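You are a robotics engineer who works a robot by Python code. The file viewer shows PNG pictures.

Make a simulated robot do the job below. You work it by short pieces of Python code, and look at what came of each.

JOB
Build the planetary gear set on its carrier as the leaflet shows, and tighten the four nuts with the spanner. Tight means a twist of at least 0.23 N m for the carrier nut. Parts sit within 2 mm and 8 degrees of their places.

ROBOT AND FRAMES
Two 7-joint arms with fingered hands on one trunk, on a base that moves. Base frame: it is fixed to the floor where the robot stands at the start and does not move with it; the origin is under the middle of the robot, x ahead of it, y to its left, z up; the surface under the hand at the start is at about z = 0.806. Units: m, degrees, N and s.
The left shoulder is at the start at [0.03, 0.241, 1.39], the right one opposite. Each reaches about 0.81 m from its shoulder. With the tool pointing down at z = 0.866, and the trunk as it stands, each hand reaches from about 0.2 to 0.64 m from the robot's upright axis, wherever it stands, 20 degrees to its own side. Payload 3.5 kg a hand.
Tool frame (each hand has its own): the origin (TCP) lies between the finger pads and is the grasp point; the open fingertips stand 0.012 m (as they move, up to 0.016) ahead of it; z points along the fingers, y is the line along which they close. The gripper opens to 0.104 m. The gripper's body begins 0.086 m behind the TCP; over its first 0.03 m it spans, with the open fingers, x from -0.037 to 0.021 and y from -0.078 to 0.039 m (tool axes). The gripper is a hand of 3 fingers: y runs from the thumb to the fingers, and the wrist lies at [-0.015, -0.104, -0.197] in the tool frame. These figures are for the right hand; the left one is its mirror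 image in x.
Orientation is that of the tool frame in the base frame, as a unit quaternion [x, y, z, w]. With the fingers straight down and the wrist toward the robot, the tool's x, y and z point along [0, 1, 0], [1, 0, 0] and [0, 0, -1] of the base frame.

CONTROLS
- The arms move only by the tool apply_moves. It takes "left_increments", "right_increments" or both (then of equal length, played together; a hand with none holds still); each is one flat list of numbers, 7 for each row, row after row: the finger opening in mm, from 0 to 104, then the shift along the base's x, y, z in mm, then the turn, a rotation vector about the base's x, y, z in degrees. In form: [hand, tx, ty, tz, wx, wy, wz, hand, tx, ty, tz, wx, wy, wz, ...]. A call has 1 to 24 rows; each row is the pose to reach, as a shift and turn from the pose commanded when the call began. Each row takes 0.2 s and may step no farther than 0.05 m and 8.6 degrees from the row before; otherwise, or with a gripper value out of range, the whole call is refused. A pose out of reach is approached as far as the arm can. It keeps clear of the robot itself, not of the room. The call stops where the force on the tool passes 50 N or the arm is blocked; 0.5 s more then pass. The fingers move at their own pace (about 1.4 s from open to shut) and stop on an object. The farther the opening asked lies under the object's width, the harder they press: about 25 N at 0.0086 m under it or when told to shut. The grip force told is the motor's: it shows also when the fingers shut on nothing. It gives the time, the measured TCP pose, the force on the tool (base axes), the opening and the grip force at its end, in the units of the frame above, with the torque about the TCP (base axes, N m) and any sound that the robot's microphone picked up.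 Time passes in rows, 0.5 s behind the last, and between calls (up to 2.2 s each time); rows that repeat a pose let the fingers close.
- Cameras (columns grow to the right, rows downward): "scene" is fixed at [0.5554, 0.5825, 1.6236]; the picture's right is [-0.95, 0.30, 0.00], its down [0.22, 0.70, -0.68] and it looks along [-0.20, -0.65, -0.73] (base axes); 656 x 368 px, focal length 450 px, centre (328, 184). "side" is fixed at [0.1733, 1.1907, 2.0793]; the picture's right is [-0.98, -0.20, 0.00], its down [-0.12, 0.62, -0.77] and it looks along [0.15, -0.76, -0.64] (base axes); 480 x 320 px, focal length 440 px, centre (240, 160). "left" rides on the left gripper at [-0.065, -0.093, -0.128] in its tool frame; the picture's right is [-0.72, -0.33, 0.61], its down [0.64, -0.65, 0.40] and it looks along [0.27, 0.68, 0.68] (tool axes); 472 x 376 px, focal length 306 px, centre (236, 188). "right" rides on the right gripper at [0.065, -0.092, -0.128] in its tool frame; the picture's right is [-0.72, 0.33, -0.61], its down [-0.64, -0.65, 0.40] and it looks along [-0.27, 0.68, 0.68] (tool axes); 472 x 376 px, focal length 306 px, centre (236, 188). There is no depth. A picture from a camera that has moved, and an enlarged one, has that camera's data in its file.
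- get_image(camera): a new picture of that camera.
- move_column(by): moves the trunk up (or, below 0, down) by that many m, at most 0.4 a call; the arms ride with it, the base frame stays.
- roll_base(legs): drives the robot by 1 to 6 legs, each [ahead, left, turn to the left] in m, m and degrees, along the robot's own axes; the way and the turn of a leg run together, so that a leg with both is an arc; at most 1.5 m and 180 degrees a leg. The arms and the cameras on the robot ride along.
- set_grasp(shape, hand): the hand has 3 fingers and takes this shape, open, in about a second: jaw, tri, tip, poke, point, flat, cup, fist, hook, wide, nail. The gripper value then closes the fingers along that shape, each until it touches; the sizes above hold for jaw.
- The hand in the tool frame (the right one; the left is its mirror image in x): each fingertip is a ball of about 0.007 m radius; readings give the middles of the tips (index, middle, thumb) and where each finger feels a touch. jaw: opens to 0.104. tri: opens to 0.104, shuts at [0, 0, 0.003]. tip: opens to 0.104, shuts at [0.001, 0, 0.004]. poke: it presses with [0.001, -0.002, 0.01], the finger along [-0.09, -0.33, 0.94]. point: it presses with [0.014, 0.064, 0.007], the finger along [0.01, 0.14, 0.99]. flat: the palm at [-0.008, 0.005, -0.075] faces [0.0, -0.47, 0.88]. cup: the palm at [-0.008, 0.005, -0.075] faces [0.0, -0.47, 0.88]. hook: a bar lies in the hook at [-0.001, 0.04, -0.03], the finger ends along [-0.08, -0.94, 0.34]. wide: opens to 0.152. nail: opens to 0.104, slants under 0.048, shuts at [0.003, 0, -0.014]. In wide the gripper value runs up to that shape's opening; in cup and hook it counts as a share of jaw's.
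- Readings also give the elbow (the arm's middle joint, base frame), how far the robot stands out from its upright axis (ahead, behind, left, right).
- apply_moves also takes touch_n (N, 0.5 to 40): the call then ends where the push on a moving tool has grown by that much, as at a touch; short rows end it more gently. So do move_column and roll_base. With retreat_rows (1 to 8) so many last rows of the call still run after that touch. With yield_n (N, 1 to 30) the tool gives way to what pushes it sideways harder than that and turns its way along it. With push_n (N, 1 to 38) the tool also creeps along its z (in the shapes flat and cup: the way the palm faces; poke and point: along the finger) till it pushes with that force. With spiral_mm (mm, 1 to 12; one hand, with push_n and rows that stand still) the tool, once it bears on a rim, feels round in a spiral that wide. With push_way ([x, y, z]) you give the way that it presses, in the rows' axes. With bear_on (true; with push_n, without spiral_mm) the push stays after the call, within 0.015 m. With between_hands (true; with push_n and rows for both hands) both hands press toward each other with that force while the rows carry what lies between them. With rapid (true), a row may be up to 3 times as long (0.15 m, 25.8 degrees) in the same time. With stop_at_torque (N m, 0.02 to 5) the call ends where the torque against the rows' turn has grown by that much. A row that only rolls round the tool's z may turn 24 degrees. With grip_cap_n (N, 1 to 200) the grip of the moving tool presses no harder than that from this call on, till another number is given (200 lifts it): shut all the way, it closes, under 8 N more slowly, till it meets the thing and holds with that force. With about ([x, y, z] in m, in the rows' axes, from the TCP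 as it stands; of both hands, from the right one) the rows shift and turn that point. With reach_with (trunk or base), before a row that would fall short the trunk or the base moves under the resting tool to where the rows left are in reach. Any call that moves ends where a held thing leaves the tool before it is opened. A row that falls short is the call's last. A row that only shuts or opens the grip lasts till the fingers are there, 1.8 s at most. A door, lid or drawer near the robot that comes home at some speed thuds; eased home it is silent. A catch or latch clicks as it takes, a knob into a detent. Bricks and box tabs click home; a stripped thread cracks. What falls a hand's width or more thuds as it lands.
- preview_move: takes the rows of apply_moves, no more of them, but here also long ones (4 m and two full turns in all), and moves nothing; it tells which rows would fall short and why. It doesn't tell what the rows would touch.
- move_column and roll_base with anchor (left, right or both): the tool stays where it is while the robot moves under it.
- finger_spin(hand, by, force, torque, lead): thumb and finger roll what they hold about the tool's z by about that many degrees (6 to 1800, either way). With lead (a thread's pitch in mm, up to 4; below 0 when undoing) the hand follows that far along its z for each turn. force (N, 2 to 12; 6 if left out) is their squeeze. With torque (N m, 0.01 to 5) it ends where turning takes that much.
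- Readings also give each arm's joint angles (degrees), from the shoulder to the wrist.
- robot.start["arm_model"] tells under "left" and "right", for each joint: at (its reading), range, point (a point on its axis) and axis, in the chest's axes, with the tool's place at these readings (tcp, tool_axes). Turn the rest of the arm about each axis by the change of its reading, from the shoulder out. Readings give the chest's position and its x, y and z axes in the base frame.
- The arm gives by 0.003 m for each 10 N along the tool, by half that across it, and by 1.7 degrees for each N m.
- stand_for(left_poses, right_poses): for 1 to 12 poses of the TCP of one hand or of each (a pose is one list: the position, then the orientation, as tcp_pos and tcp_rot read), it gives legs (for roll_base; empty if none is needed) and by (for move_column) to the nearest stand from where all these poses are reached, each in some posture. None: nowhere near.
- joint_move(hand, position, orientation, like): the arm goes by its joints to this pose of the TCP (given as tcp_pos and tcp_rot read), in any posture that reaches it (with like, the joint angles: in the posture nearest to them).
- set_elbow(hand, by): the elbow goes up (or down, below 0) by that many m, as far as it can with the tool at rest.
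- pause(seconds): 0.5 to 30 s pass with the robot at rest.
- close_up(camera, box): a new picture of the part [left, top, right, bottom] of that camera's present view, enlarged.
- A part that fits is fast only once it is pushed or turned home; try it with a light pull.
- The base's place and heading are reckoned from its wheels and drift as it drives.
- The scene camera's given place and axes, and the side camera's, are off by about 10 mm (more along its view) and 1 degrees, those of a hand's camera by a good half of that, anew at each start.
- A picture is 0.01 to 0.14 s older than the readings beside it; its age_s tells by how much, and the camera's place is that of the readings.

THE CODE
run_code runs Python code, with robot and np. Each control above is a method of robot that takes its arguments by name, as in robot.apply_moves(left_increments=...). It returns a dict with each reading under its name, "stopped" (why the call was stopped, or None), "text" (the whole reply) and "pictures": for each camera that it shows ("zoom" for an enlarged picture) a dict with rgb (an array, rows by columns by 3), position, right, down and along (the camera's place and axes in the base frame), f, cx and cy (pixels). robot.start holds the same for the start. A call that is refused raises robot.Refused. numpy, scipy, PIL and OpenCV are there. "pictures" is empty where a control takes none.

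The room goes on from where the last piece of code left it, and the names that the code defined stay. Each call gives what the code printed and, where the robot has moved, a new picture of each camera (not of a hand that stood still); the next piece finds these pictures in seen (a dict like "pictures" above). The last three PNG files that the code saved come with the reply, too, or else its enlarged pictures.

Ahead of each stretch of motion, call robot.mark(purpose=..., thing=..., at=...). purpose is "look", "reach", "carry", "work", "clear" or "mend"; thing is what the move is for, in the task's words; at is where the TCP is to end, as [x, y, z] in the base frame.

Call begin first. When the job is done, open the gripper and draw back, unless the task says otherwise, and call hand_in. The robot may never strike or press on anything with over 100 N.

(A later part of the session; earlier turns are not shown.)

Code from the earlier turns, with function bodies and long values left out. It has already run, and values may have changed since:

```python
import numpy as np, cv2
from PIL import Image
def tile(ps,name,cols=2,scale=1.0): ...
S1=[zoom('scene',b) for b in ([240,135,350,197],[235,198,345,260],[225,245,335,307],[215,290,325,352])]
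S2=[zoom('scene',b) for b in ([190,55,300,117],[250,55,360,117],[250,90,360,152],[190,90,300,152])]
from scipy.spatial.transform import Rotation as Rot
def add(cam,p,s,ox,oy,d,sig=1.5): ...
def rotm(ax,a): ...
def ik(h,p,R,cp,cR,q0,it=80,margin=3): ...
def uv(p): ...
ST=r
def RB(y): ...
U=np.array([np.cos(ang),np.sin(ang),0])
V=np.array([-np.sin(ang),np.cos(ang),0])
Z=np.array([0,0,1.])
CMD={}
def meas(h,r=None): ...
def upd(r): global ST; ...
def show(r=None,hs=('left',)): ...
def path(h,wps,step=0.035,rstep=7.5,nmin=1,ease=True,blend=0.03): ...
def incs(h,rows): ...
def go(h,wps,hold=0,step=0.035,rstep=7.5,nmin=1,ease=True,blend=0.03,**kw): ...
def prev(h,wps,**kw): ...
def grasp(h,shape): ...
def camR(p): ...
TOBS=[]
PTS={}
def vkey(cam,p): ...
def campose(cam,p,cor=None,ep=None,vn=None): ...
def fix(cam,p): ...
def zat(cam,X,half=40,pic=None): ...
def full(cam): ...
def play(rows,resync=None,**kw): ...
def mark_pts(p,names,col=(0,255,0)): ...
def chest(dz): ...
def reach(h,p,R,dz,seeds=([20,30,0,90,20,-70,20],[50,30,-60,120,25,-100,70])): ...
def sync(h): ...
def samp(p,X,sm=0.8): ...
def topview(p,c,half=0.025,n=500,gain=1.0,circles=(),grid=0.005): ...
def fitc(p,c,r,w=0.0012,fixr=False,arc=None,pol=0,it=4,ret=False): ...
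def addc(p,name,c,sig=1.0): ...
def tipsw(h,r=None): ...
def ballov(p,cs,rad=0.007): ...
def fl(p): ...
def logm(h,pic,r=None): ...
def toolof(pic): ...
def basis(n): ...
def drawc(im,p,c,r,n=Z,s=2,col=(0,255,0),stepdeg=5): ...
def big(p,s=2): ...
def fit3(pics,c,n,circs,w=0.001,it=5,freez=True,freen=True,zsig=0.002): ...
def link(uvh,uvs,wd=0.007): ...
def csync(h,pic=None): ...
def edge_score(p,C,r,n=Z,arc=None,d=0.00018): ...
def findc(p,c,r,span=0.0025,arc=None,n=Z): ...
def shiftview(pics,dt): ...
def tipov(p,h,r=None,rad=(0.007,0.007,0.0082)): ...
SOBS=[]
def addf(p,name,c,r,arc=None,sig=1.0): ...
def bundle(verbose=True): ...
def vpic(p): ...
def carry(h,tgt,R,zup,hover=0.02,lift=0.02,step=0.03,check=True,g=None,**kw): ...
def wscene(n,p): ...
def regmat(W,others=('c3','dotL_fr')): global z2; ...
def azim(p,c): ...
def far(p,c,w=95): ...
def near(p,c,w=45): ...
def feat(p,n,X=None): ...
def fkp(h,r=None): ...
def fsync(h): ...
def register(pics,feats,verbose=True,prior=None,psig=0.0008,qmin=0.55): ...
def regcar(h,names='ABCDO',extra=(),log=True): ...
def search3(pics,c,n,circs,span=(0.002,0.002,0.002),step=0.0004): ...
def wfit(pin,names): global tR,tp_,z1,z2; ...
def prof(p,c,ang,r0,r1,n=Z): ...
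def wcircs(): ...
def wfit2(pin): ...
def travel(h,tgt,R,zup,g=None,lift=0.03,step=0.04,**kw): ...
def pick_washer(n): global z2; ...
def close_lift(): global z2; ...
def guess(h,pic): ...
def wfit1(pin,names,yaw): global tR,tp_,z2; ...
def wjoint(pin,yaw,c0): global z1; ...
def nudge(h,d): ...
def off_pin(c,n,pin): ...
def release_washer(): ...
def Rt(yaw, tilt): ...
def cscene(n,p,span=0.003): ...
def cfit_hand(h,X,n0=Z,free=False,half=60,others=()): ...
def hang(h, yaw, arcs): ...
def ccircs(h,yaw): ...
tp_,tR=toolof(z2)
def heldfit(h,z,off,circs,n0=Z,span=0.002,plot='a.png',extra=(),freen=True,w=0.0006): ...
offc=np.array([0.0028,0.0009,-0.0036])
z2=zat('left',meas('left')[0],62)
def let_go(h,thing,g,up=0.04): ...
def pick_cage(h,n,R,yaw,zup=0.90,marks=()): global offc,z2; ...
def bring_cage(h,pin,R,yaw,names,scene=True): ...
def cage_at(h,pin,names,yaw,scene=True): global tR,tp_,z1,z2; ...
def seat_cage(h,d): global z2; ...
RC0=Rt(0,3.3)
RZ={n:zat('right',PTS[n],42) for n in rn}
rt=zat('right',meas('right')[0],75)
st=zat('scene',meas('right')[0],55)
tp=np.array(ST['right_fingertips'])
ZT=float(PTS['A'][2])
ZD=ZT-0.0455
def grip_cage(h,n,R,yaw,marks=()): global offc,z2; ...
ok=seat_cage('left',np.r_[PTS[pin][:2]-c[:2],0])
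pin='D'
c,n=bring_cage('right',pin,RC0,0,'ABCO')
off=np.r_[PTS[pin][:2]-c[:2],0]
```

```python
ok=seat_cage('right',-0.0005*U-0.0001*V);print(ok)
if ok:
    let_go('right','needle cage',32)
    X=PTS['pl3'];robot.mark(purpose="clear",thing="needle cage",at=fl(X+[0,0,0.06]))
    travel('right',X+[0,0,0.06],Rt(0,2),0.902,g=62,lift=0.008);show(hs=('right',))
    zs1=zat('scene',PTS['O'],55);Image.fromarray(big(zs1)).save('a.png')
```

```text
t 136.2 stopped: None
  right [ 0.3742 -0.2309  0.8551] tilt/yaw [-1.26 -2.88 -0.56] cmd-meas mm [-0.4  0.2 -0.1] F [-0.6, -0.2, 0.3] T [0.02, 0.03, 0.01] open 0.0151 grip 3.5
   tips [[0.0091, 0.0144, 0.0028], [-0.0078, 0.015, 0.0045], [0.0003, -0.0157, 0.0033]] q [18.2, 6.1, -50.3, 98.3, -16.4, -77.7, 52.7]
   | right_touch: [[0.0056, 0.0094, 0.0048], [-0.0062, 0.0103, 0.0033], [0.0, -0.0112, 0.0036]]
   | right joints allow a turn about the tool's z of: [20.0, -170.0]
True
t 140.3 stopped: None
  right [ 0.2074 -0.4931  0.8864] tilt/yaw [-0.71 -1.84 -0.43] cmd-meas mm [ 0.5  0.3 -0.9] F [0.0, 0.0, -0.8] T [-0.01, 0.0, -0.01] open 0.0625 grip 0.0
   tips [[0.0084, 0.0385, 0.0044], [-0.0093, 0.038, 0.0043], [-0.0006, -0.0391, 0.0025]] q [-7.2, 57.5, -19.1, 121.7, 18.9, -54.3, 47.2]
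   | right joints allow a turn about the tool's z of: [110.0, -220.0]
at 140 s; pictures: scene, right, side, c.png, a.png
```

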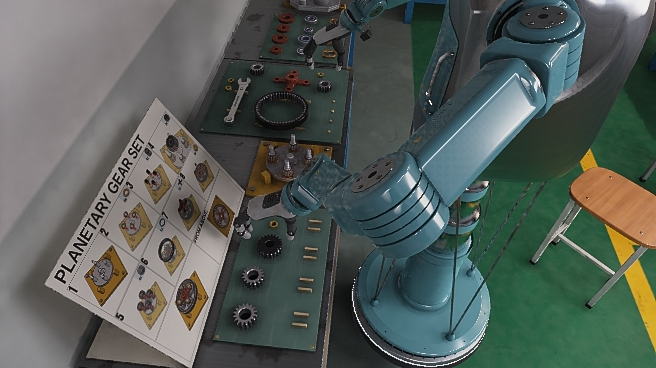

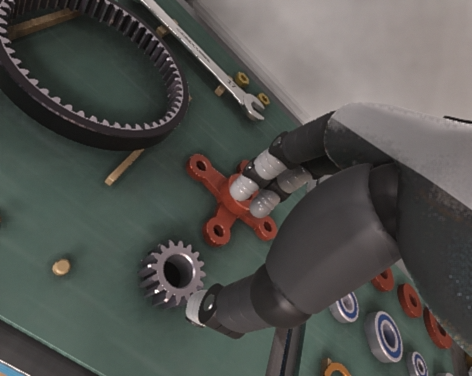

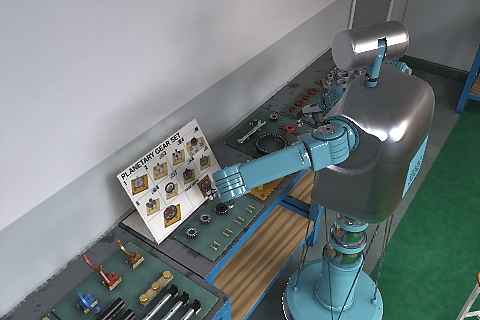

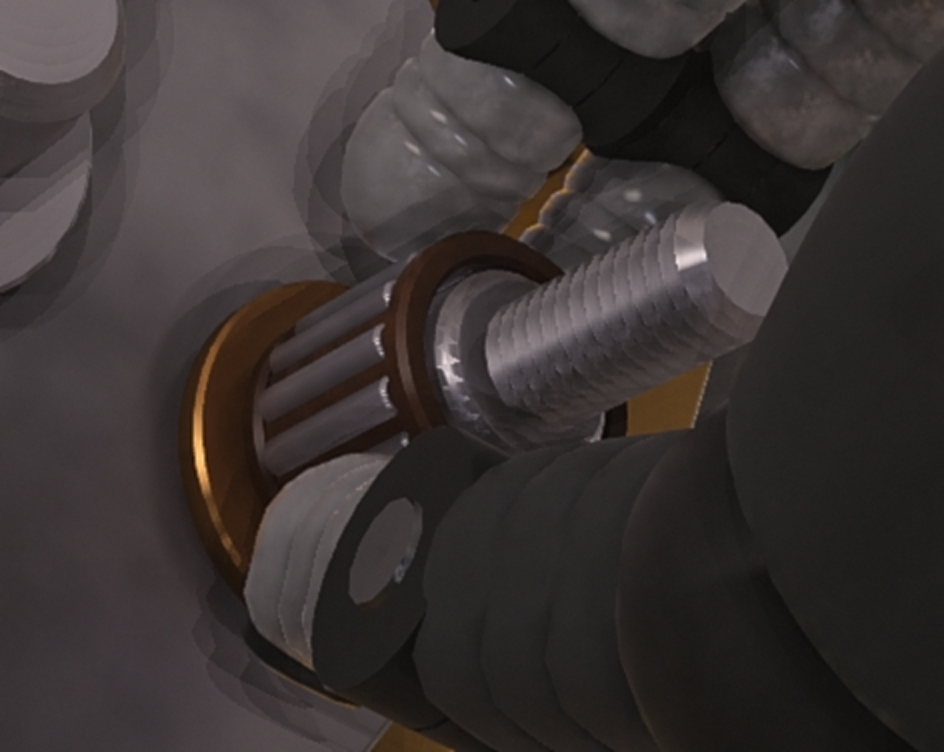

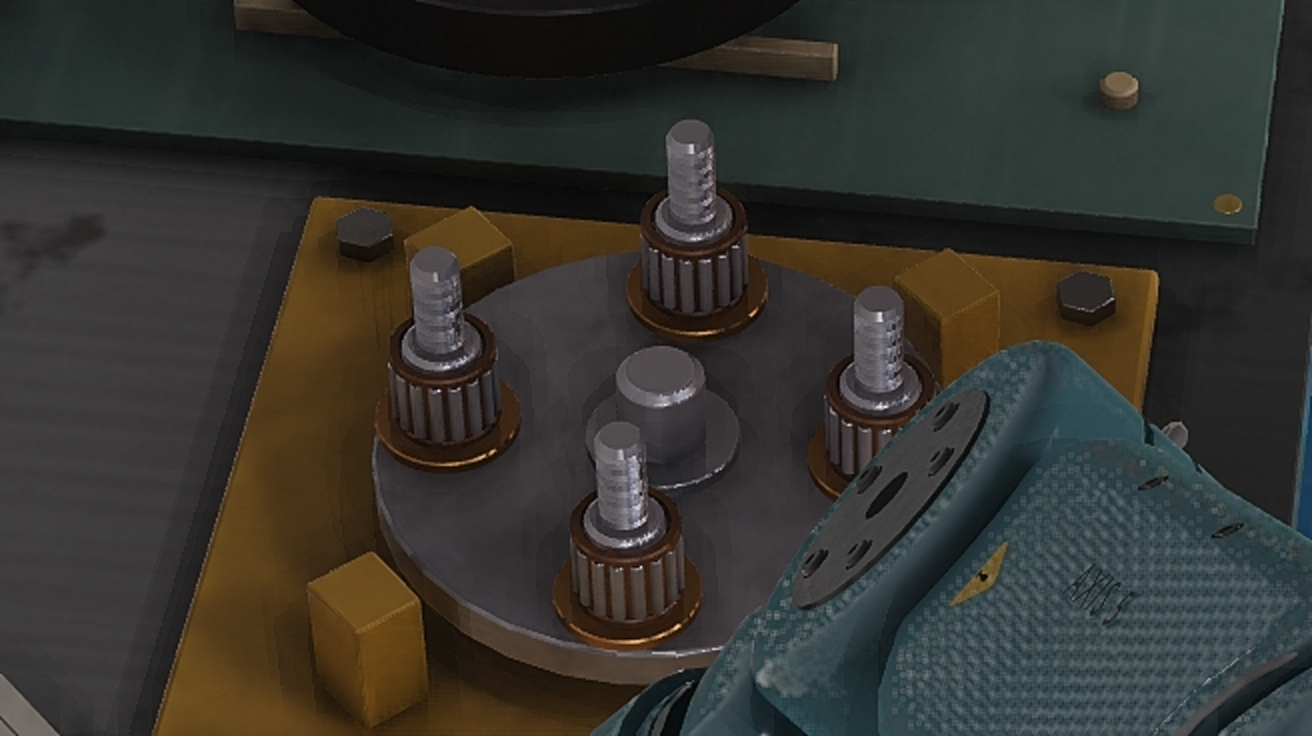

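```python
def gear_outline(N,m=0.0025,internal=False,rt=None,thin=0.0002,k=5):
    """flank points (r,angle) of one tooth centred at angle 0"""
    rp=m*N/2;rb=rp*np.cos(np.radians(20));inv=lambda a:np.tan(a)-a
    rr=np.linspace(max(rp-1.0*m,rb*0.97),rp+0.8*m,k)
    al=np.arccos(np.minimum(rb/np.maximum(rr,rb),1));half=np.pi/(2*N)-thin/2/rp+inv(np.radians(20))-inv(al)
    return rr,half
def gear_pts(c,N,ph,n=Z,teeth=None,thin=0.0002):
    rr,half=gear_outline(N,thin=thin);a,b=basis(n);P=[];D=[];A=[]
    for k in range(N):
        t0=np.radians(ph)+2*np.pi*k/N
        for sg in(-1,1):
            t=t0+sg*half;e=np.cos(t)[:,None]*a+np.sin(t)[:,None]*b;P.append(c+rr[:,None]*e);D.append(sg*(-np.sin(t)[:,None]*a+np.cos(t)[:,None]*b));A.append(np.full(len(rr),np.degrees(t0)%360))
    return np.concatenate(P),np.concatenate(D),np.concatenate(A)
def inarc(A,arcs):
    return np.ones(len(A),bool) if arcs is None else np.any([((A-a)%360)<=(b-a) for a,b in arcs],0)
def gear_score(p,c,N,ph,n=Z,arcs=None,d=0.00025):
    P,D,A=gear_pts(np.array(c),N,ph,n);m=inarc(A,arcs);P=P[m];D=D[m]
    I1=samp(p,P+D*d);I0=samp(p,P-D*d);return np.nanmean(np.minimum(np.linalg.norm(I1-I0,axis=1),25))
from scipy.optimize import minimize
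def gear_fit(p,c,N,n=Z,arcs=None,span=0.0015,fixc=False,ph0=None):
    c=np.array(c,float);g=[0] if fixc else np.arange(-span,span+1e-9,0.0005);best=[]
    phs=np.arange(0,360/N,360/N/20) if ph0 is None else ph0+np.arange(-3,3.1,0.75)
    for du in g:
        for dv in g:
            for ph in phs: best.append((gear_score(p,c+du*U+dv*V,N,ph,n,arcs,0.0004),du,dv,ph))
    s,du,dv,ph=max(best)
    f=lambda x:-gear_score(p,c+(0 if fixc else (x[0]*U+x[1]*V)*1e-3),N,x[2],n,arcs,0.00022)
    x0=np.array([du*1e3,dv*1e3,ph]);r=minimize(f,x0,method='Nelder-Mead',options=dict(initial_simplex=[x0,x0+[.25,0,0],x0+[0,.25,0],x0+[0,0,.6]],xatol=0.02,fatol=0.01))
    return c+(0 if fixc else (r.x[0]*U+r.x[1]*V)*1e-3),r.x[2]%(360/N),round(-r.fun,1)
def gear_view(p,c,gears,half=0.035,n=700,gain=1.5,circles=()):
    im=topview(p,np.array(c),half,n,gain,circles=circles);k=(n-1)/(2*half)
    for cc,N,ph in gears:
        for X in gear_pts(np.array(cc),N,ph)[0]:
            d=X-c;cv2.circle(im,(int(round((half-d@V)*k)),int(round((half-d@U)*k))),1,(0,255,0),-1)
    return im
zsun=zat('left',PTS['sun'],60);logm('left',zsun);zd=zat('left',PTS['dotL_fr'],42)
register([zsun,zd],[feat(zd,'dotL_fr')],prior=guess('left',zsun))
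cs,phs,s=gear_fit(zsun,PTS['sun'],20,arcs=[(-120,110)]);print(cs,PTS['sun'],phs,s)
zp=zat('right',PTS['pl3'],55);logm('right',zp);register([zp],[],prior=guess('right',zp))
cp3,php,s=gear_fit(zp,PTS['pl3'],16,arcs=[(-130,170)]);print(cp3,PTS['pl3'],php,s)
tile([gear_view(zsun,cs,[(cs,20,phs)],gain=2.5,circles=[(cs,0.009),(cs,0.0275)]),gear_view(zp,cp3,[(cp3,16,php)],circles=[(cp3,0.0113),(cp3,0.0225)])],'a.png')
zq=zat('scene',PTS['sun'],55)
for n_,N,pp in(('sun',20,zq),('pl1',16,S1[2]),('pl2',16,S1[3]),('pl3',16,S2[1])): print(n_,gear_fit(pp,PTS[n_],N),PTS[n_])
```

```text
view shift mm [-0.02  0.01 -0.02] resid [ 0. -0.] [(0.98, 25.0)]
[0.4955 0.0256 0.8255] [0.4961 0.0248 0.8255] 0.0648894743185241 13.6
view shift mm [0. 0. 0.] resid [] []
[ 0.2077 -0.493   0.8255] [ 0.2079 -0.4928  0.8255] 4.555292199458995 16.5
sun (array([0.4963, 0.0253, 0.8255]), np.float64(0.5216768392995175), np.float64(12.7)) [0.4961 0.0248 0.8255]
pl1 (array([0.5451, 0.0882, 0.8255]), np.float64(0.7057583023562937), np.float64(19.4)) [0.5449 0.0878 0.8255]
pl2 (array([0.5764, 0.1659, 0.8255]), np.float64(21.419324736233996), np.float64(19.6)) [0.5764 0.1659 0.8255]
pl3 (array([ 0.2075, -0.4938,  0.8255]), np.float64(4.174081866990546), np.float64(14.8)) [ 0.2079 -0.4928  0.8255]
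at 140 s; pictures: a.png
```

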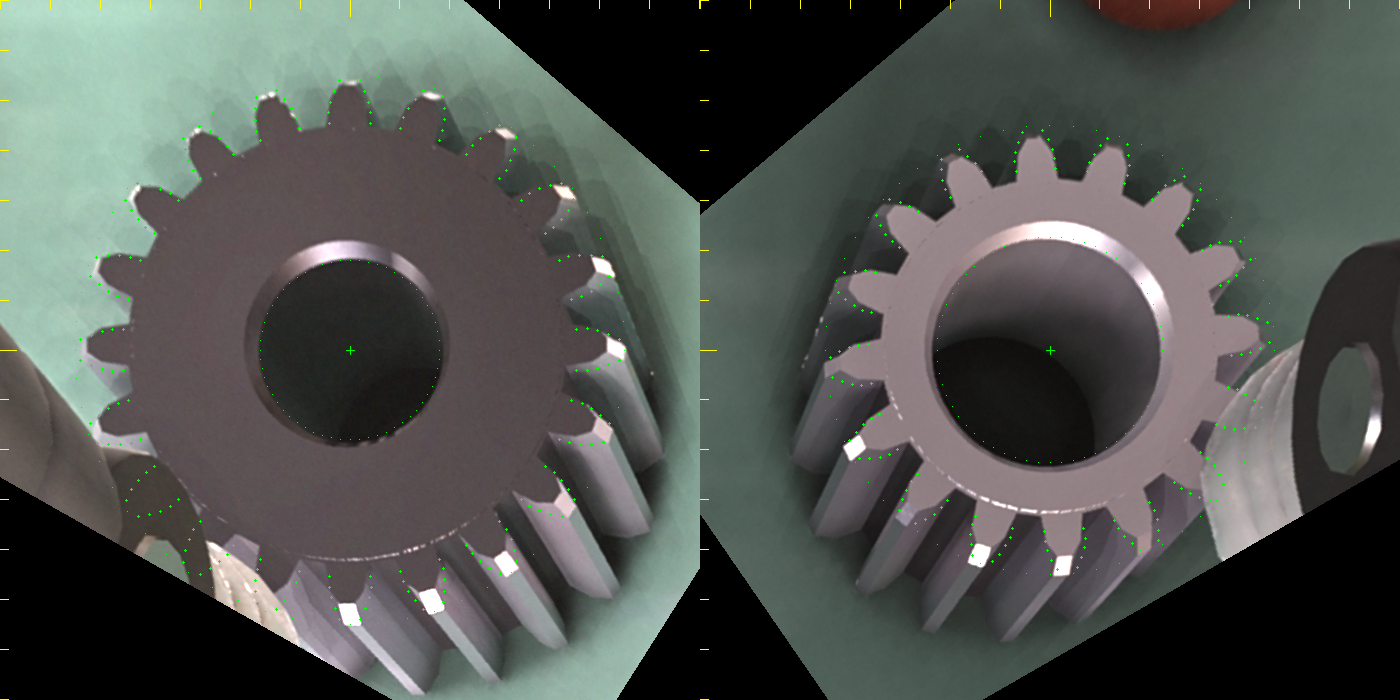

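```python
THIN=0.0005
def gear_outline(N,m=0.0025,internal=False,rt=None,thin=None,k=5):
    rp=m*N/2;rb=rp*np.cos(np.radians(20));inv=lambda a:np.tan(a)-a
    rr=np.linspace(rp-0.85*m,rp+0.35*m,k)
    al=np.arccos(np.minimum(rb/np.maximum(rr,rb),1));half=np.pi/(2*N)-THIN/2/rp+inv(np.radians(20))-inv(al)
    return rr,half
for THIN in(0.0002,0.0004,0.0006,0.0008):
    print(THIN,gear_fit(zsun,cs,20,arcs=[(-120,110)],span=0.0005,ph0=phs),gear_fit(zp,cp3,16,arcs=[(-130,170)],span=0.0005,ph0=php))
THIN=0.0005
cs,phs,s=gear_fit(zsun,cs,20,arcs=[(-120,110)],span=0.0005,ph0=phs);cp3,php,s=gear_fit(zp,cp3,16,arcs=[(-130,170)],span=0.0005,ph0=php)
print(fitc(zsun,cs,0.0103,w=0.0006,arc=far(zsun,cs,100)),fitc(zp,cp3,0.0125,w=0.0006,arc=far(zp,cp3,100)))
for da in(90,270): print(prof(zsun,cs,azim(zsun,cs)+da,0.007,0.012),prof(zp,cp3,azim(zp,cp3)+da,0.009,0.014))
tile([gear_view(zsun,cs,[(cs,20,phs)],gain=2.5,circles=[(cs,0.0103)]),gear_view(zp,cp3,[(cp3,16,php)],circles=[(cp3,0.0125)])],'a.png')
```

```text
0.0002 (array([0.4957, 0.0256, 0.8255]), np.float64(17.873511152175922), np.float64(14.2)) (array([ 0.2078, -0.493 ,  0.8255]), np.float64(4.18233396679673), np.float64(19.4))
0.0004 (array([0.4961, 0.0256, 0.8255]), np.float64(0.11856076357124937), np.float64(15.5)) (array([ 0.2078, -0.4931,  0.8255]), np.float64(4.279373388196587), np.float64(20.9))
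0.0006 (array([0.496 , 0.0256, 0.8255]), np.float64(0.21700124703501938), np.float64(17.3)) (array([ 0.2079, -0.4931,  0.8255]), np.float64(4.234448121204553), np.float64(21.8))
0.0008 (array([0.496 , 0.0255, 0.8255]), np.float64(0.17647637029928975), np.float64(17.9)) (array([ 0.208 , -0.4931,  0.8255]), np.float64(4.161857376711843), np.float64(22.5))
(array([0.4962, 0.0257, 0.8255]), np.float64(0.01029432495242632), np.float64(0.9)) (array([ 0.208 , -0.4931,  0.8255]), np.float64(0.012520821193066444), np.float64(0.87))
[(9.2, 2.8), (10.36, 4.8)] [(11.56, 7.0)]
[(9.12, 5.3), (10.28, 2.0)] [(11.32, 7.6), (12.4, 3.2)]
at 140 s; pictures: a.png
```

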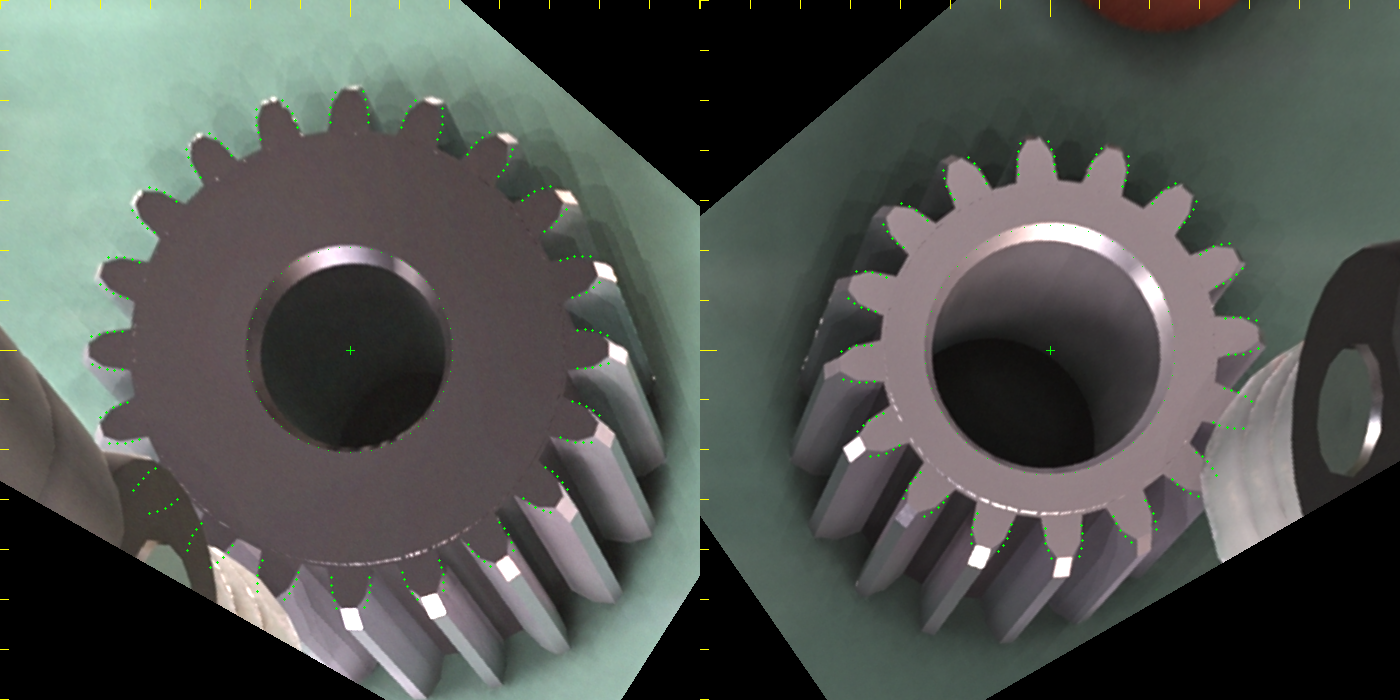

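```python
THIN=0.0007
PTS['sun']=np.r_[cs[:2],0.8257];ZG=0.8257
p,R=toolof(zsun);CMD['left'].update(p=p.copy(),R=R)
RS=Rt(-45,1.3);X=PTS['sun'];offg=np.array([0,0.0005,-0.0045]);tgt=X-RS.apply(offg)
robot.mark(purpose="reach",thing="sun gear",at=fl(tgt))
w=[(tgt+[0,0,0.02],RS,68),(tgt,RS,66)]
if 'every row' in prev('left',w,step=0.012):
    go('left',w,step=0.012,blend=0.005)
    go('left',[(None,None,0)],grip_cap_n=15);show()
    z2=zat('left',X,80);logm('left',z2);zn=zat('left',PTS['dotL_fr'],42);zb_=zat('left',PTS['dotL_nr'],42)
    register([z2,zn,zb_],[feat(zn,'dotL_fr'),feat(zb_,'dotL_nr')],prior=0.5*tgt+0.5*guess('left',z2),psig=0.0006);p,R=toolof(z2);CMD['left'].update(p=p.copy(),R=R)
    c,ph,s=gear_fit(z2,X,20,arcs=hang('left',-45,[(-130,-25),(25,110)]));print(c,ph,s,R.inv().apply(c-p),fitc(z2,c,0.0103,w=0.0006,arc=far(z2,c,100)))
    tile([gear_view(z2,c,[(c,20,ph)],half=0.04,gain=2.5,circles=[(c,0.0103)]),big(z2)[:700,120:820]],'a.png')
```

```text
preview: every row is in reach
left fingertips at the last pose, as now bent (base frame): [[0.504, -0.018, 0.818], [0.52, -0.011, 0.818], [0.481, 0.067, 0.817]]
t 143.9 stopped: None
  left [0.4965 0.0248 0.8214] tilt/yaw [ -0.49  -1.33 -45.36] cmd-meas mm [-0.6  1.2 -0.2] F [-0.7, 0.5, 0.0] T [-0.01, 0.01, -0.04] open 0.0466 grip 15.3
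   tips [[-0.0089, 0.0288, 0.0039], [0.0096, 0.0284, 0.0041], [-0.0007, -0.0318, 0.0026]] q [80.4, 51.6, -131.3, 91.1, 4.6, -2.8, 74.4]
   | left_mean force: [-0.04, 0.08, -0.16]
   | left_touch: [[-0.0061, 0.0264, 0.0035], [0.0071, 0.0246, 0.0039], [0.0006, -0.0273, 0.0026]]
   | right_mean force: [-0.03, 0.01, 0.15]
   | left joints allow a turn about the tool's z of: [290.0, -190.0]
  skip [ 0.343 -0.037  0.806] 0.0 0.0
view shift mm [-0.05  0.26 -0.47] resid [ 0.  -0.2] [(0.72, 24.3)]
[0.4959 0.0264 0.8257] 17.566344346474036 17.5 [-0.0003 -0.0004 -0.0052] (array([0.496 , 0.0262, 0.8257]), np.float64(0.010342448599913194), np.float64(0.87))
at 144 s; pictures: scene, left, side, a.png
```

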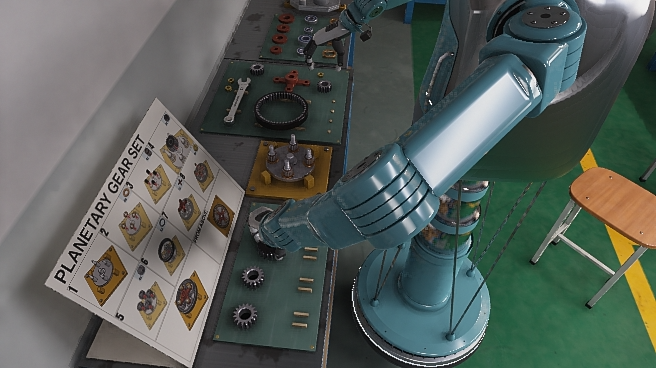

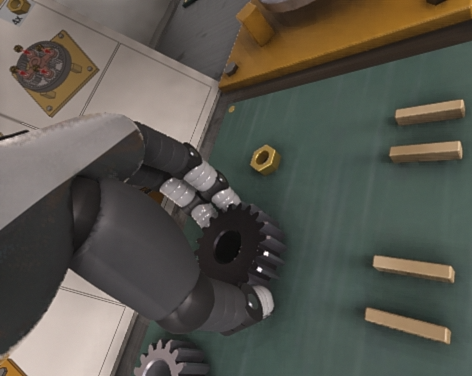

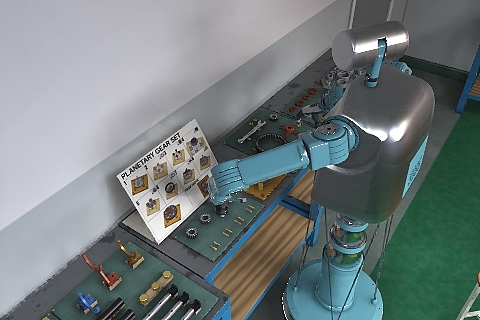

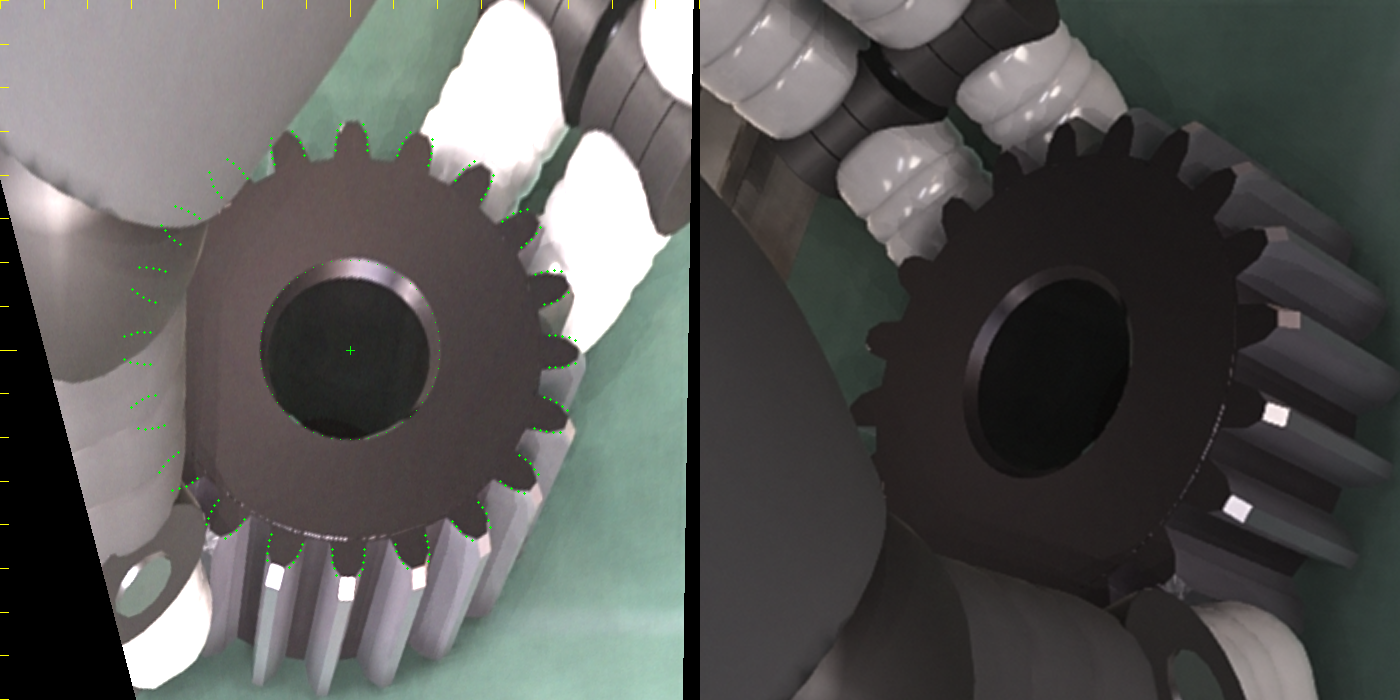

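```python
offg=R.inv().apply(c-p)
tgt=np.r_[PTS['O'][:2],PTS['O'][2]+0.003+0.02]-RS.apply(offg)
robot.mark(purpose="carry",thing="sun gear",at=fl(tgt-[0,0,0.02]))
carry('left',tgt,RS,0.912,lift=0.03,step=0.03);show()
def gear_at(h,pin,N,yaw,names,rb):
    global z2,tp_,tR
    c0=meas(h)[0]+CMD[h]['R'].apply(offg)
    z2=zat(h,c0,80 if N==20 else 70);tp_,tR=regcar(h,names,[z2]);c0=tp_+tR.apply(offg)
    c,ph,s=gear_fit(z2,c0,N,arcs=hang(h,yaw,[(-130,-25),(25,110)]))
    cb,r_,q=fitc(z2,c,rb,w=0.0006,arc=far(z2,c,100))
    print('gear',c,'phase',round(ph,2),s,'bore',cb,round(r_,5),q,'tool',tR.inv().apply(c-tp_),'off pin u,v',((c-PTS[pin])@U*1e3).round(2),((c-PTS[pin])@V*1e3).round(2))
    tile([gear_view(z2,c,[(c,N,ph)],half=0.04,gain=2,circles=[(c,rb)]),big(z2)[:700,120:820]],'a.png');return c,ph
if not ST['stopped']: c,ph=gear_at('left','O',20,-45,'ABCD',0.0103)
```

```text
t 147.0 stopped: None
  left [ 0.3933 -0.1921  0.8744] tilt/yaw [ -0.59  -1.26 -44.78] cmd-meas mm [-0.7 -0.   0.1] F [-0.5, -0.3, -3.2] T [-0.04, 0.02, -0.02] open 0.0429 grip 15.4
   tips [[-0.0099, 0.0284, 0.0043], [0.0093, 0.0283, 0.004], [0.0, -0.0325, 0.0032]] q [82.4, 23.2, -121.9, 100.8, 25.2, -35.6, 74.0]
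   | left_touch: [[-0.0081, 0.0263, 0.004], [0.0087, 0.0262, 0.0041], [0.0, -0.0276, 0.0029]]
   | left joints allow a turn about the tool's z of: [130.0, -170.0]
  skip [ 0.433 -0.21   0.882] 0.42 5.7
view shift mm [ 0.42 -0.12 -0.81] resid [ 0.1  0.1 -0.2  0.2 -0.  -0.4] [(0.59, 13.6), (0.78, 16.1), (0.94, 23.9)]
true tcp [ 0.3936 -0.1921  0.874 ] cmd-true mm [-0.98  0.04  0.48] fk-true [-0.6  1.1  2.3]
gear [ 0.3933 -0.192   0.8792] phase 0.31 15.1 bore [ 0.3933 -0.1922  0.8792] 0.01028 0.91 tool [-0.0002 -0.0001 -0.0052] off pin u,v 1.18 0.24
at 147 s; pictures: scene, left, side, a.png
```

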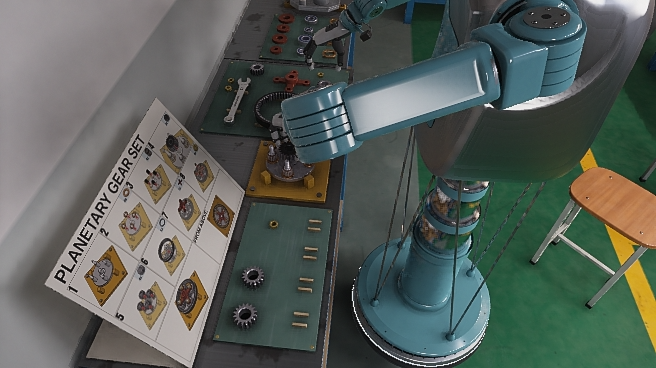

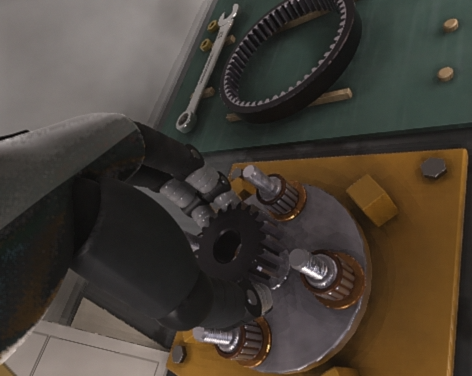

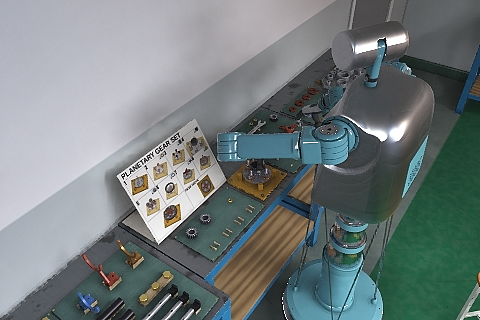

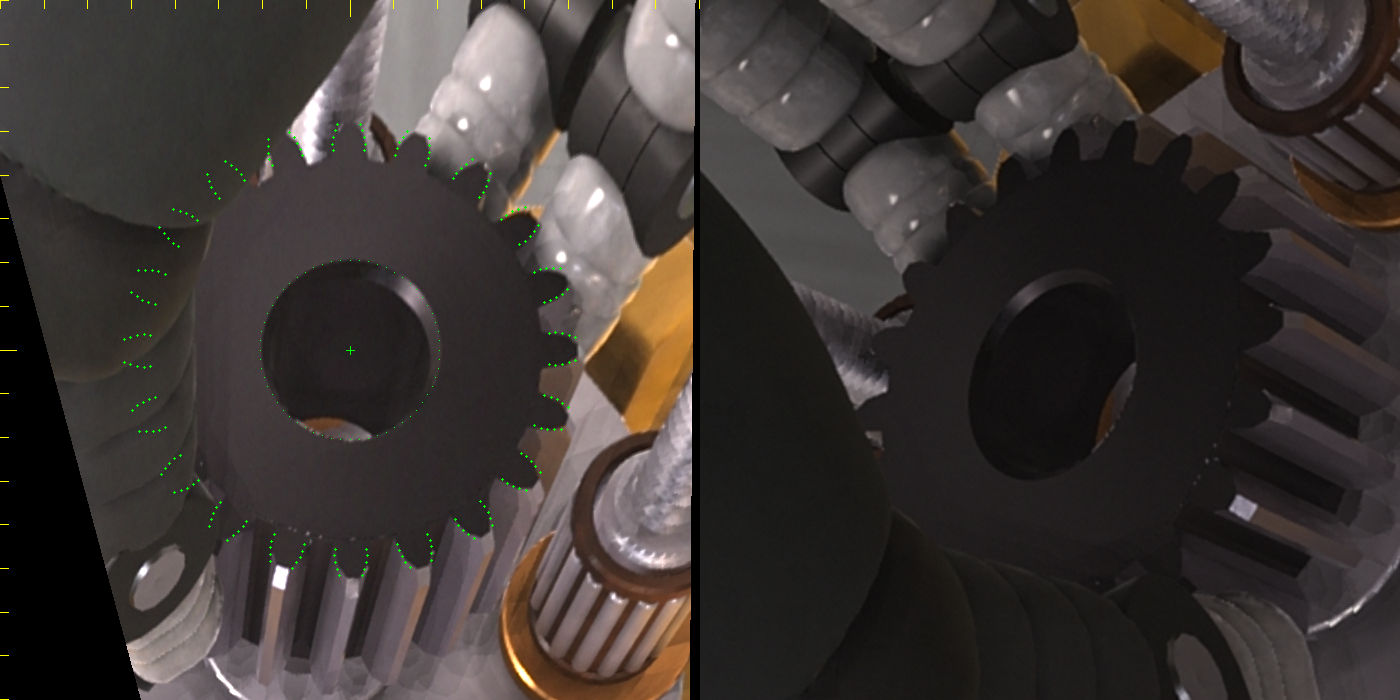

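```python
ZSEAT=ZD+0.003+0.020
def seat_gear(h,pin,c,dyaw=0,touch=5,first=0.002):
    global z2
    CMD[h].update(p=tp_.copy(),R=tR)
    Rn=Rot.from_euler('z',dyaw,degrees=True)*tR;o=tR.inv().apply(c-tp_)
    over=np.r_[PTS[pin][:2],c[2]-first]-Rn.apply(o);seat=np.r_[PTS[pin][:2],ZSEAT-0.0004]-Rn.apply(o)
    go(h,[(over,Rn,None),(seat,None,None)],step=0.005,rstep=4,blend=0.001,touch_n=touch);show(hs=(h,))
    print('seat z',seat[2],'now',meas(h)[0][2])
    z2=zat(h,meas(h)[0],85);Image.fromarray(big(z2)).save('c.png')
    return abs(meas(h)[0][2]-seat[2])<0.003
ok=seat_gear('left','O',c,first=0.001);print(ok)
```

```text
t 148.6 stopped: None
  left [ 0.392  -0.1917  0.8549] tilt/yaw [ -0.59  -1.26 -44.78] cmd-meas mm [ 0.4 -0.2 -1.3] F [-0.4, -0.6, -1.7] T [0.02, -0.03, -0.02] open 0.0431 grip 15.1
   tips [[-0.0086, 0.0279, 0.0038], [0.0106, 0.0282, 0.004], [0.0, -0.0325, 0.0032]] q [78.9, 22.5, -121.3, 97.6, 22.6, -34.7, 74.1]
   | left_touch: [[-0.0058, 0.0262, 0.0037], [0.0065, 0.0256, 0.0038], [-0.0009, -0.0272, 0.003]]
   | left joints allow a turn about the tool's z of: [40.0, -160.0]
seat z 0.8535592829921479 now 0.8549
True
at 149 s; pictures: scene, left, side, c.png
```

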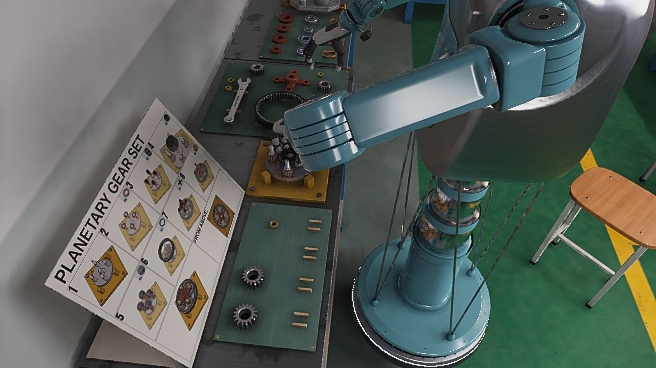

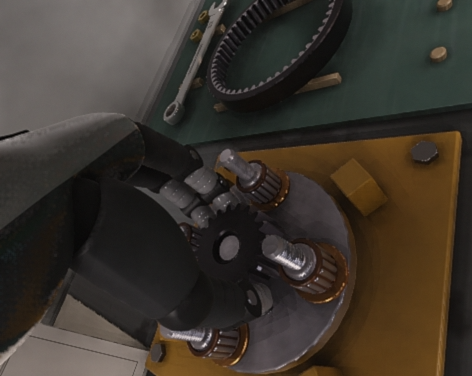

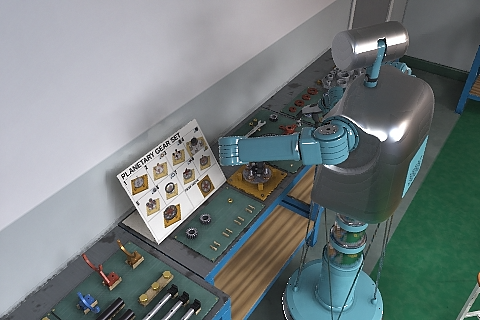

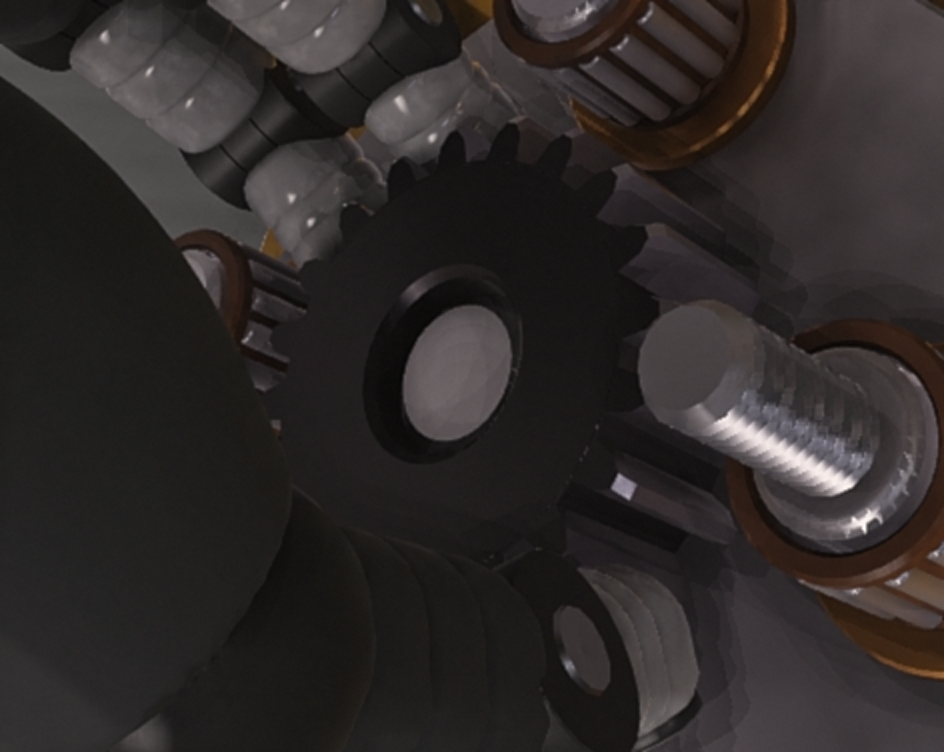

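```python
let_go('left','sun gear',66)
z2=zat('left',np.r_[PTS['O'][:2],ZSEAT],80);tp_,tR=regcar('left','ACD',[z2])
c,PHS,s=gear_fit(z2,np.r_[PTS['O'][:2],ZSEAT],20,arcs=hang('left',-45,[(-130,110)]));print('sun',c-PTS['O'],PHS,s)
CMD['left'].update(p=tp_.copy(),R=tR)
PH={'pl1':0.7,'pl2':21.4,'pl3':4.2}
def gapyaw(ph,want,N=16):
    pitch=360/N;g=ph+pitch/2;return g+pitch*np.round((want-g)/pitch)
def reach_planet(h,n,want,zup=0.905):
    yaw=gapyaw(PH[n],want);R=Rt(yaw,1.5);X=np.r_[PTS[n][:2],ZG];tgt=X-R.apply([0,0.0005,-0.0045])
    robot.mark(purpose="reach",thing="planet gear",at=fl(tgt))
    travel(h,tgt+[0,0,0.022],R,zup,g=58,lift=0.025);show(hs=(h,));return yaw
def grip_planet(h,n,want,marks=()):
    global z2,offg,phg
    X=np.r_[PTS[n][:2],ZG];z2=zat(h,X,65);logm(h,z2);ms=[zat(h,PTS[m],42) for m in marks]
    register([z2]+ms,[feat(a,m) for a,m in zip(ms,marks)],prior=guess(h,z2),psig=0.0006);p,Rr=toolof(z2);CMD[h].update(p=p.copy(),R=Rr)
    y0=(Rr*RB(0).inv()).as_euler('xyz',degrees=True)[2]
    c,ph,s=gear_fit(z2,X,16,arcs=hang(h,y0,[(-140,110)]),span=0.002);print('planet',c,c-X,ph,s)
    yaw=gapyaw(ph,want);R=Rt(yaw,1.5);tgt=c-R.apply([0,0.0005,-0.0045])
    robot.mark(purpose="reach",thing="planet gear",at=fl(tgt))
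    go(h,[(np.r_[tgt[:2],min(p[2]-0.003,tgt[2]+0.016)],R,56),(tgt,R,56)],step=0.01 if p[2]-tgt[2]<0.03 else 0.016,blend=0.005)
    go(h,[(None,None,0)],grip_cap_n=12);show(hs=(h,))
    z2=zat(h,X,70);logm(h,z2);ms=[zat(h,PTS[m],42) for m in marks]
    register([z2]+ms,[feat(a,m) for a,m in zip(ms,marks)],prior=0.5*tgt+0.5*guess(h,z2),psig=0.0005);p,Rr=toolof(z2);CMD[h].update(p=p.copy(),R=Rr)
    c,ph,s=gear_fit(z2,c,16,arcs=hang(h,yaw,[(-130,-25),(25,110)]),span=0.003);offg=Rr.inv().apply(c-p)
    phg=ph-(Rr*RB(0).inv()).as_euler('xyz',degrees=True)[2];print('held',offg,'phase in hand',phg%22.5,s)
    tile([gear_view(z2,c,[(c,16,ph)],half=0.035,gain=1.5,circles=[(c,0.0125)]),big(z2)[:700,120:820]],'b.png')
def want_phase(): return 11.25-((PHS+9)%18-9)*20/16
def bring_planet(h,pin,yaw0,names):
    dy=((want_phase()-(phg+yaw0))+11.25)%22.5-11.25;yaw=yaw0+dy;R=Rt(yaw,1.5)
    tgt=np.r_[PTS[pin][:2],ZSEAT+0.005+0.02]-R.apply(offg);print('place yaw',yaw)
    robot.mark(purpose="carry",thing="planet gear",at=fl(tgt-[0,0,0.025]))
    carry(h,tgt,R,0.912,lift=0.03,step=0.035);show(hs=(h,))
    if ST['stopped'] or ST['short']: raise RuntimeError
    return gear_at(h,pin,16,yaw,names,0.0125)
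reach_planet('left','pl1',-80)
grip_planet('left','pl1',-80,marks=('dotL_fr',))
c,ph=bring_planet('left','B',-90,'ACD')
```

```text
skip [ 0.41  -0.151  0.882] 0.37 9.9
view shift mm [ 0.25 -0.31 -1.57] resid [-0.4  0.5  0.3 -0.4] [(0.73, 19.7), (0.92, 22.5)]
true tcp [ 0.3923 -0.1923  0.8534] cmd-true mm [0.12 0.38 0.12] fk-true [0.3 0.8 2.6]
sun [-0.0001 -0.      0.0025] 0.7953634292997136 14.5
t 153.2 stopped: None
  left [0.5444 0.088  0.8445] tilt/yaw [ -0.64  -1.6  -78.27] cmd-meas mm [ 0.5  0.2 -1.3] F [0.7, 0.2, 0.6] T [-0.04, -0.02, 0.0] open 0.0585 grip 0.0
   tips [[-0.0083, 0.0359, 0.0036], [0.0092, 0.0363, 0.004], [-0.0004, -0.0362, 0.0027]] q [76.6, 50.9, -120.9, 62.6, -22.7, 44.9, 71.6]
   | left joints allow a turn about the tool's z of: [60.0, -220.0]
view shift mm [-0.51  0.18 -0.42] resid [ 0.6 -0.3] [(0.6, 19.2)]
planet [0.545  0.0884 0.8257] [0.0001 0.0006 0.    ] 0.7312874118250838 23.0
t 155.8 stopped: None
  left [0.5459 0.09   0.8215] tilt/yaw [ -0.57  -1.38 -78.04] cmd-meas mm [-0.9 -1.2 -0.3] F [-0.4, 0.7, 0.4] T [0.02, 0.0, -0.01] open 0.0364 grip 9.1
   tips [[-0.009, 0.0256, 0.0034], [0.0088, 0.0245, 0.0036], [-0.0007, -0.0285, 0.0028]] q [72.0, 47.7, -118.7, 56.3, -20.7, 46.1, 68.4]
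   | left_mean force: [-0.16, -0.23, -0.16]
   | left_touch: [[-0.0064, 0.0212, 0.0043], [0.006, 0.02, 0.004], [-0.0005, -0.0233, 0.0032]]
   | right_mean force: [0.22, 0.13, 0.01]
   | left joints allow a turn about the tool's z of: [40.0, -240.0]
view shift mm [-0.03  0.11 -0.28] resid [ 0.1 -0.2] [(0.57, 18.7)]
held [-0.0007 -0.001  -0.005 ] phase in hand 10.112695442860769 20.8
place yaw -89.8568997294854
t 159.1 stopped: None
  left [ 0.4338 -0.2103  0.8809] tilt/yaw [ -0.69  -1.02 -89.75] cmd-meas mm [-0.3 -1.  -1.8] F [-0.3, 0.0, -0.9] T [-0.02, 0.02, -0.01] open 0.0341 grip 12.3
   tips [[-0.0094, 0.0232, 0.0037], [0.0091, 0.0227, 0.0032], [-0.0009, -0.0265, 0.0028]] q [85.8, 14.0, -126.5, 68.1, -32.0, 28.4, 104.1]
   | left_touch: [[-0.0066, 0.0207, 0.0041], [0.0071, 0.0197, 0.0041], [0.0004, -0.0226, 0.0032]]
   | left joints allow a turn about the tool's z of: [40.0, -30.0]
view shift mm [-0.56 -1.48  0.11] resid [ 0.1  0.2 -0.   0.3  0.1 -0.2] [(0.62, 18.2), (0.84, 20.9), (0.76, 18.6)]
true tcp [ 0.4331 -0.2128  0.88  ] cmd-true mm [ 0.37  1.43 -0.92] fk-true [-0.1  1.7 -1.7]
gear [ 0.4328 -0.2121  0.885 ] phase 11.73 16.2 bore [ 0.4329 -0.2122  0.885 ] 0.01254 0.9 tool [-0.0005 -0.0004 -0.005 ] off pin u,v 0.4 -2.16
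at 159 s; pictures: scene, left, side, b.png, a.png
```

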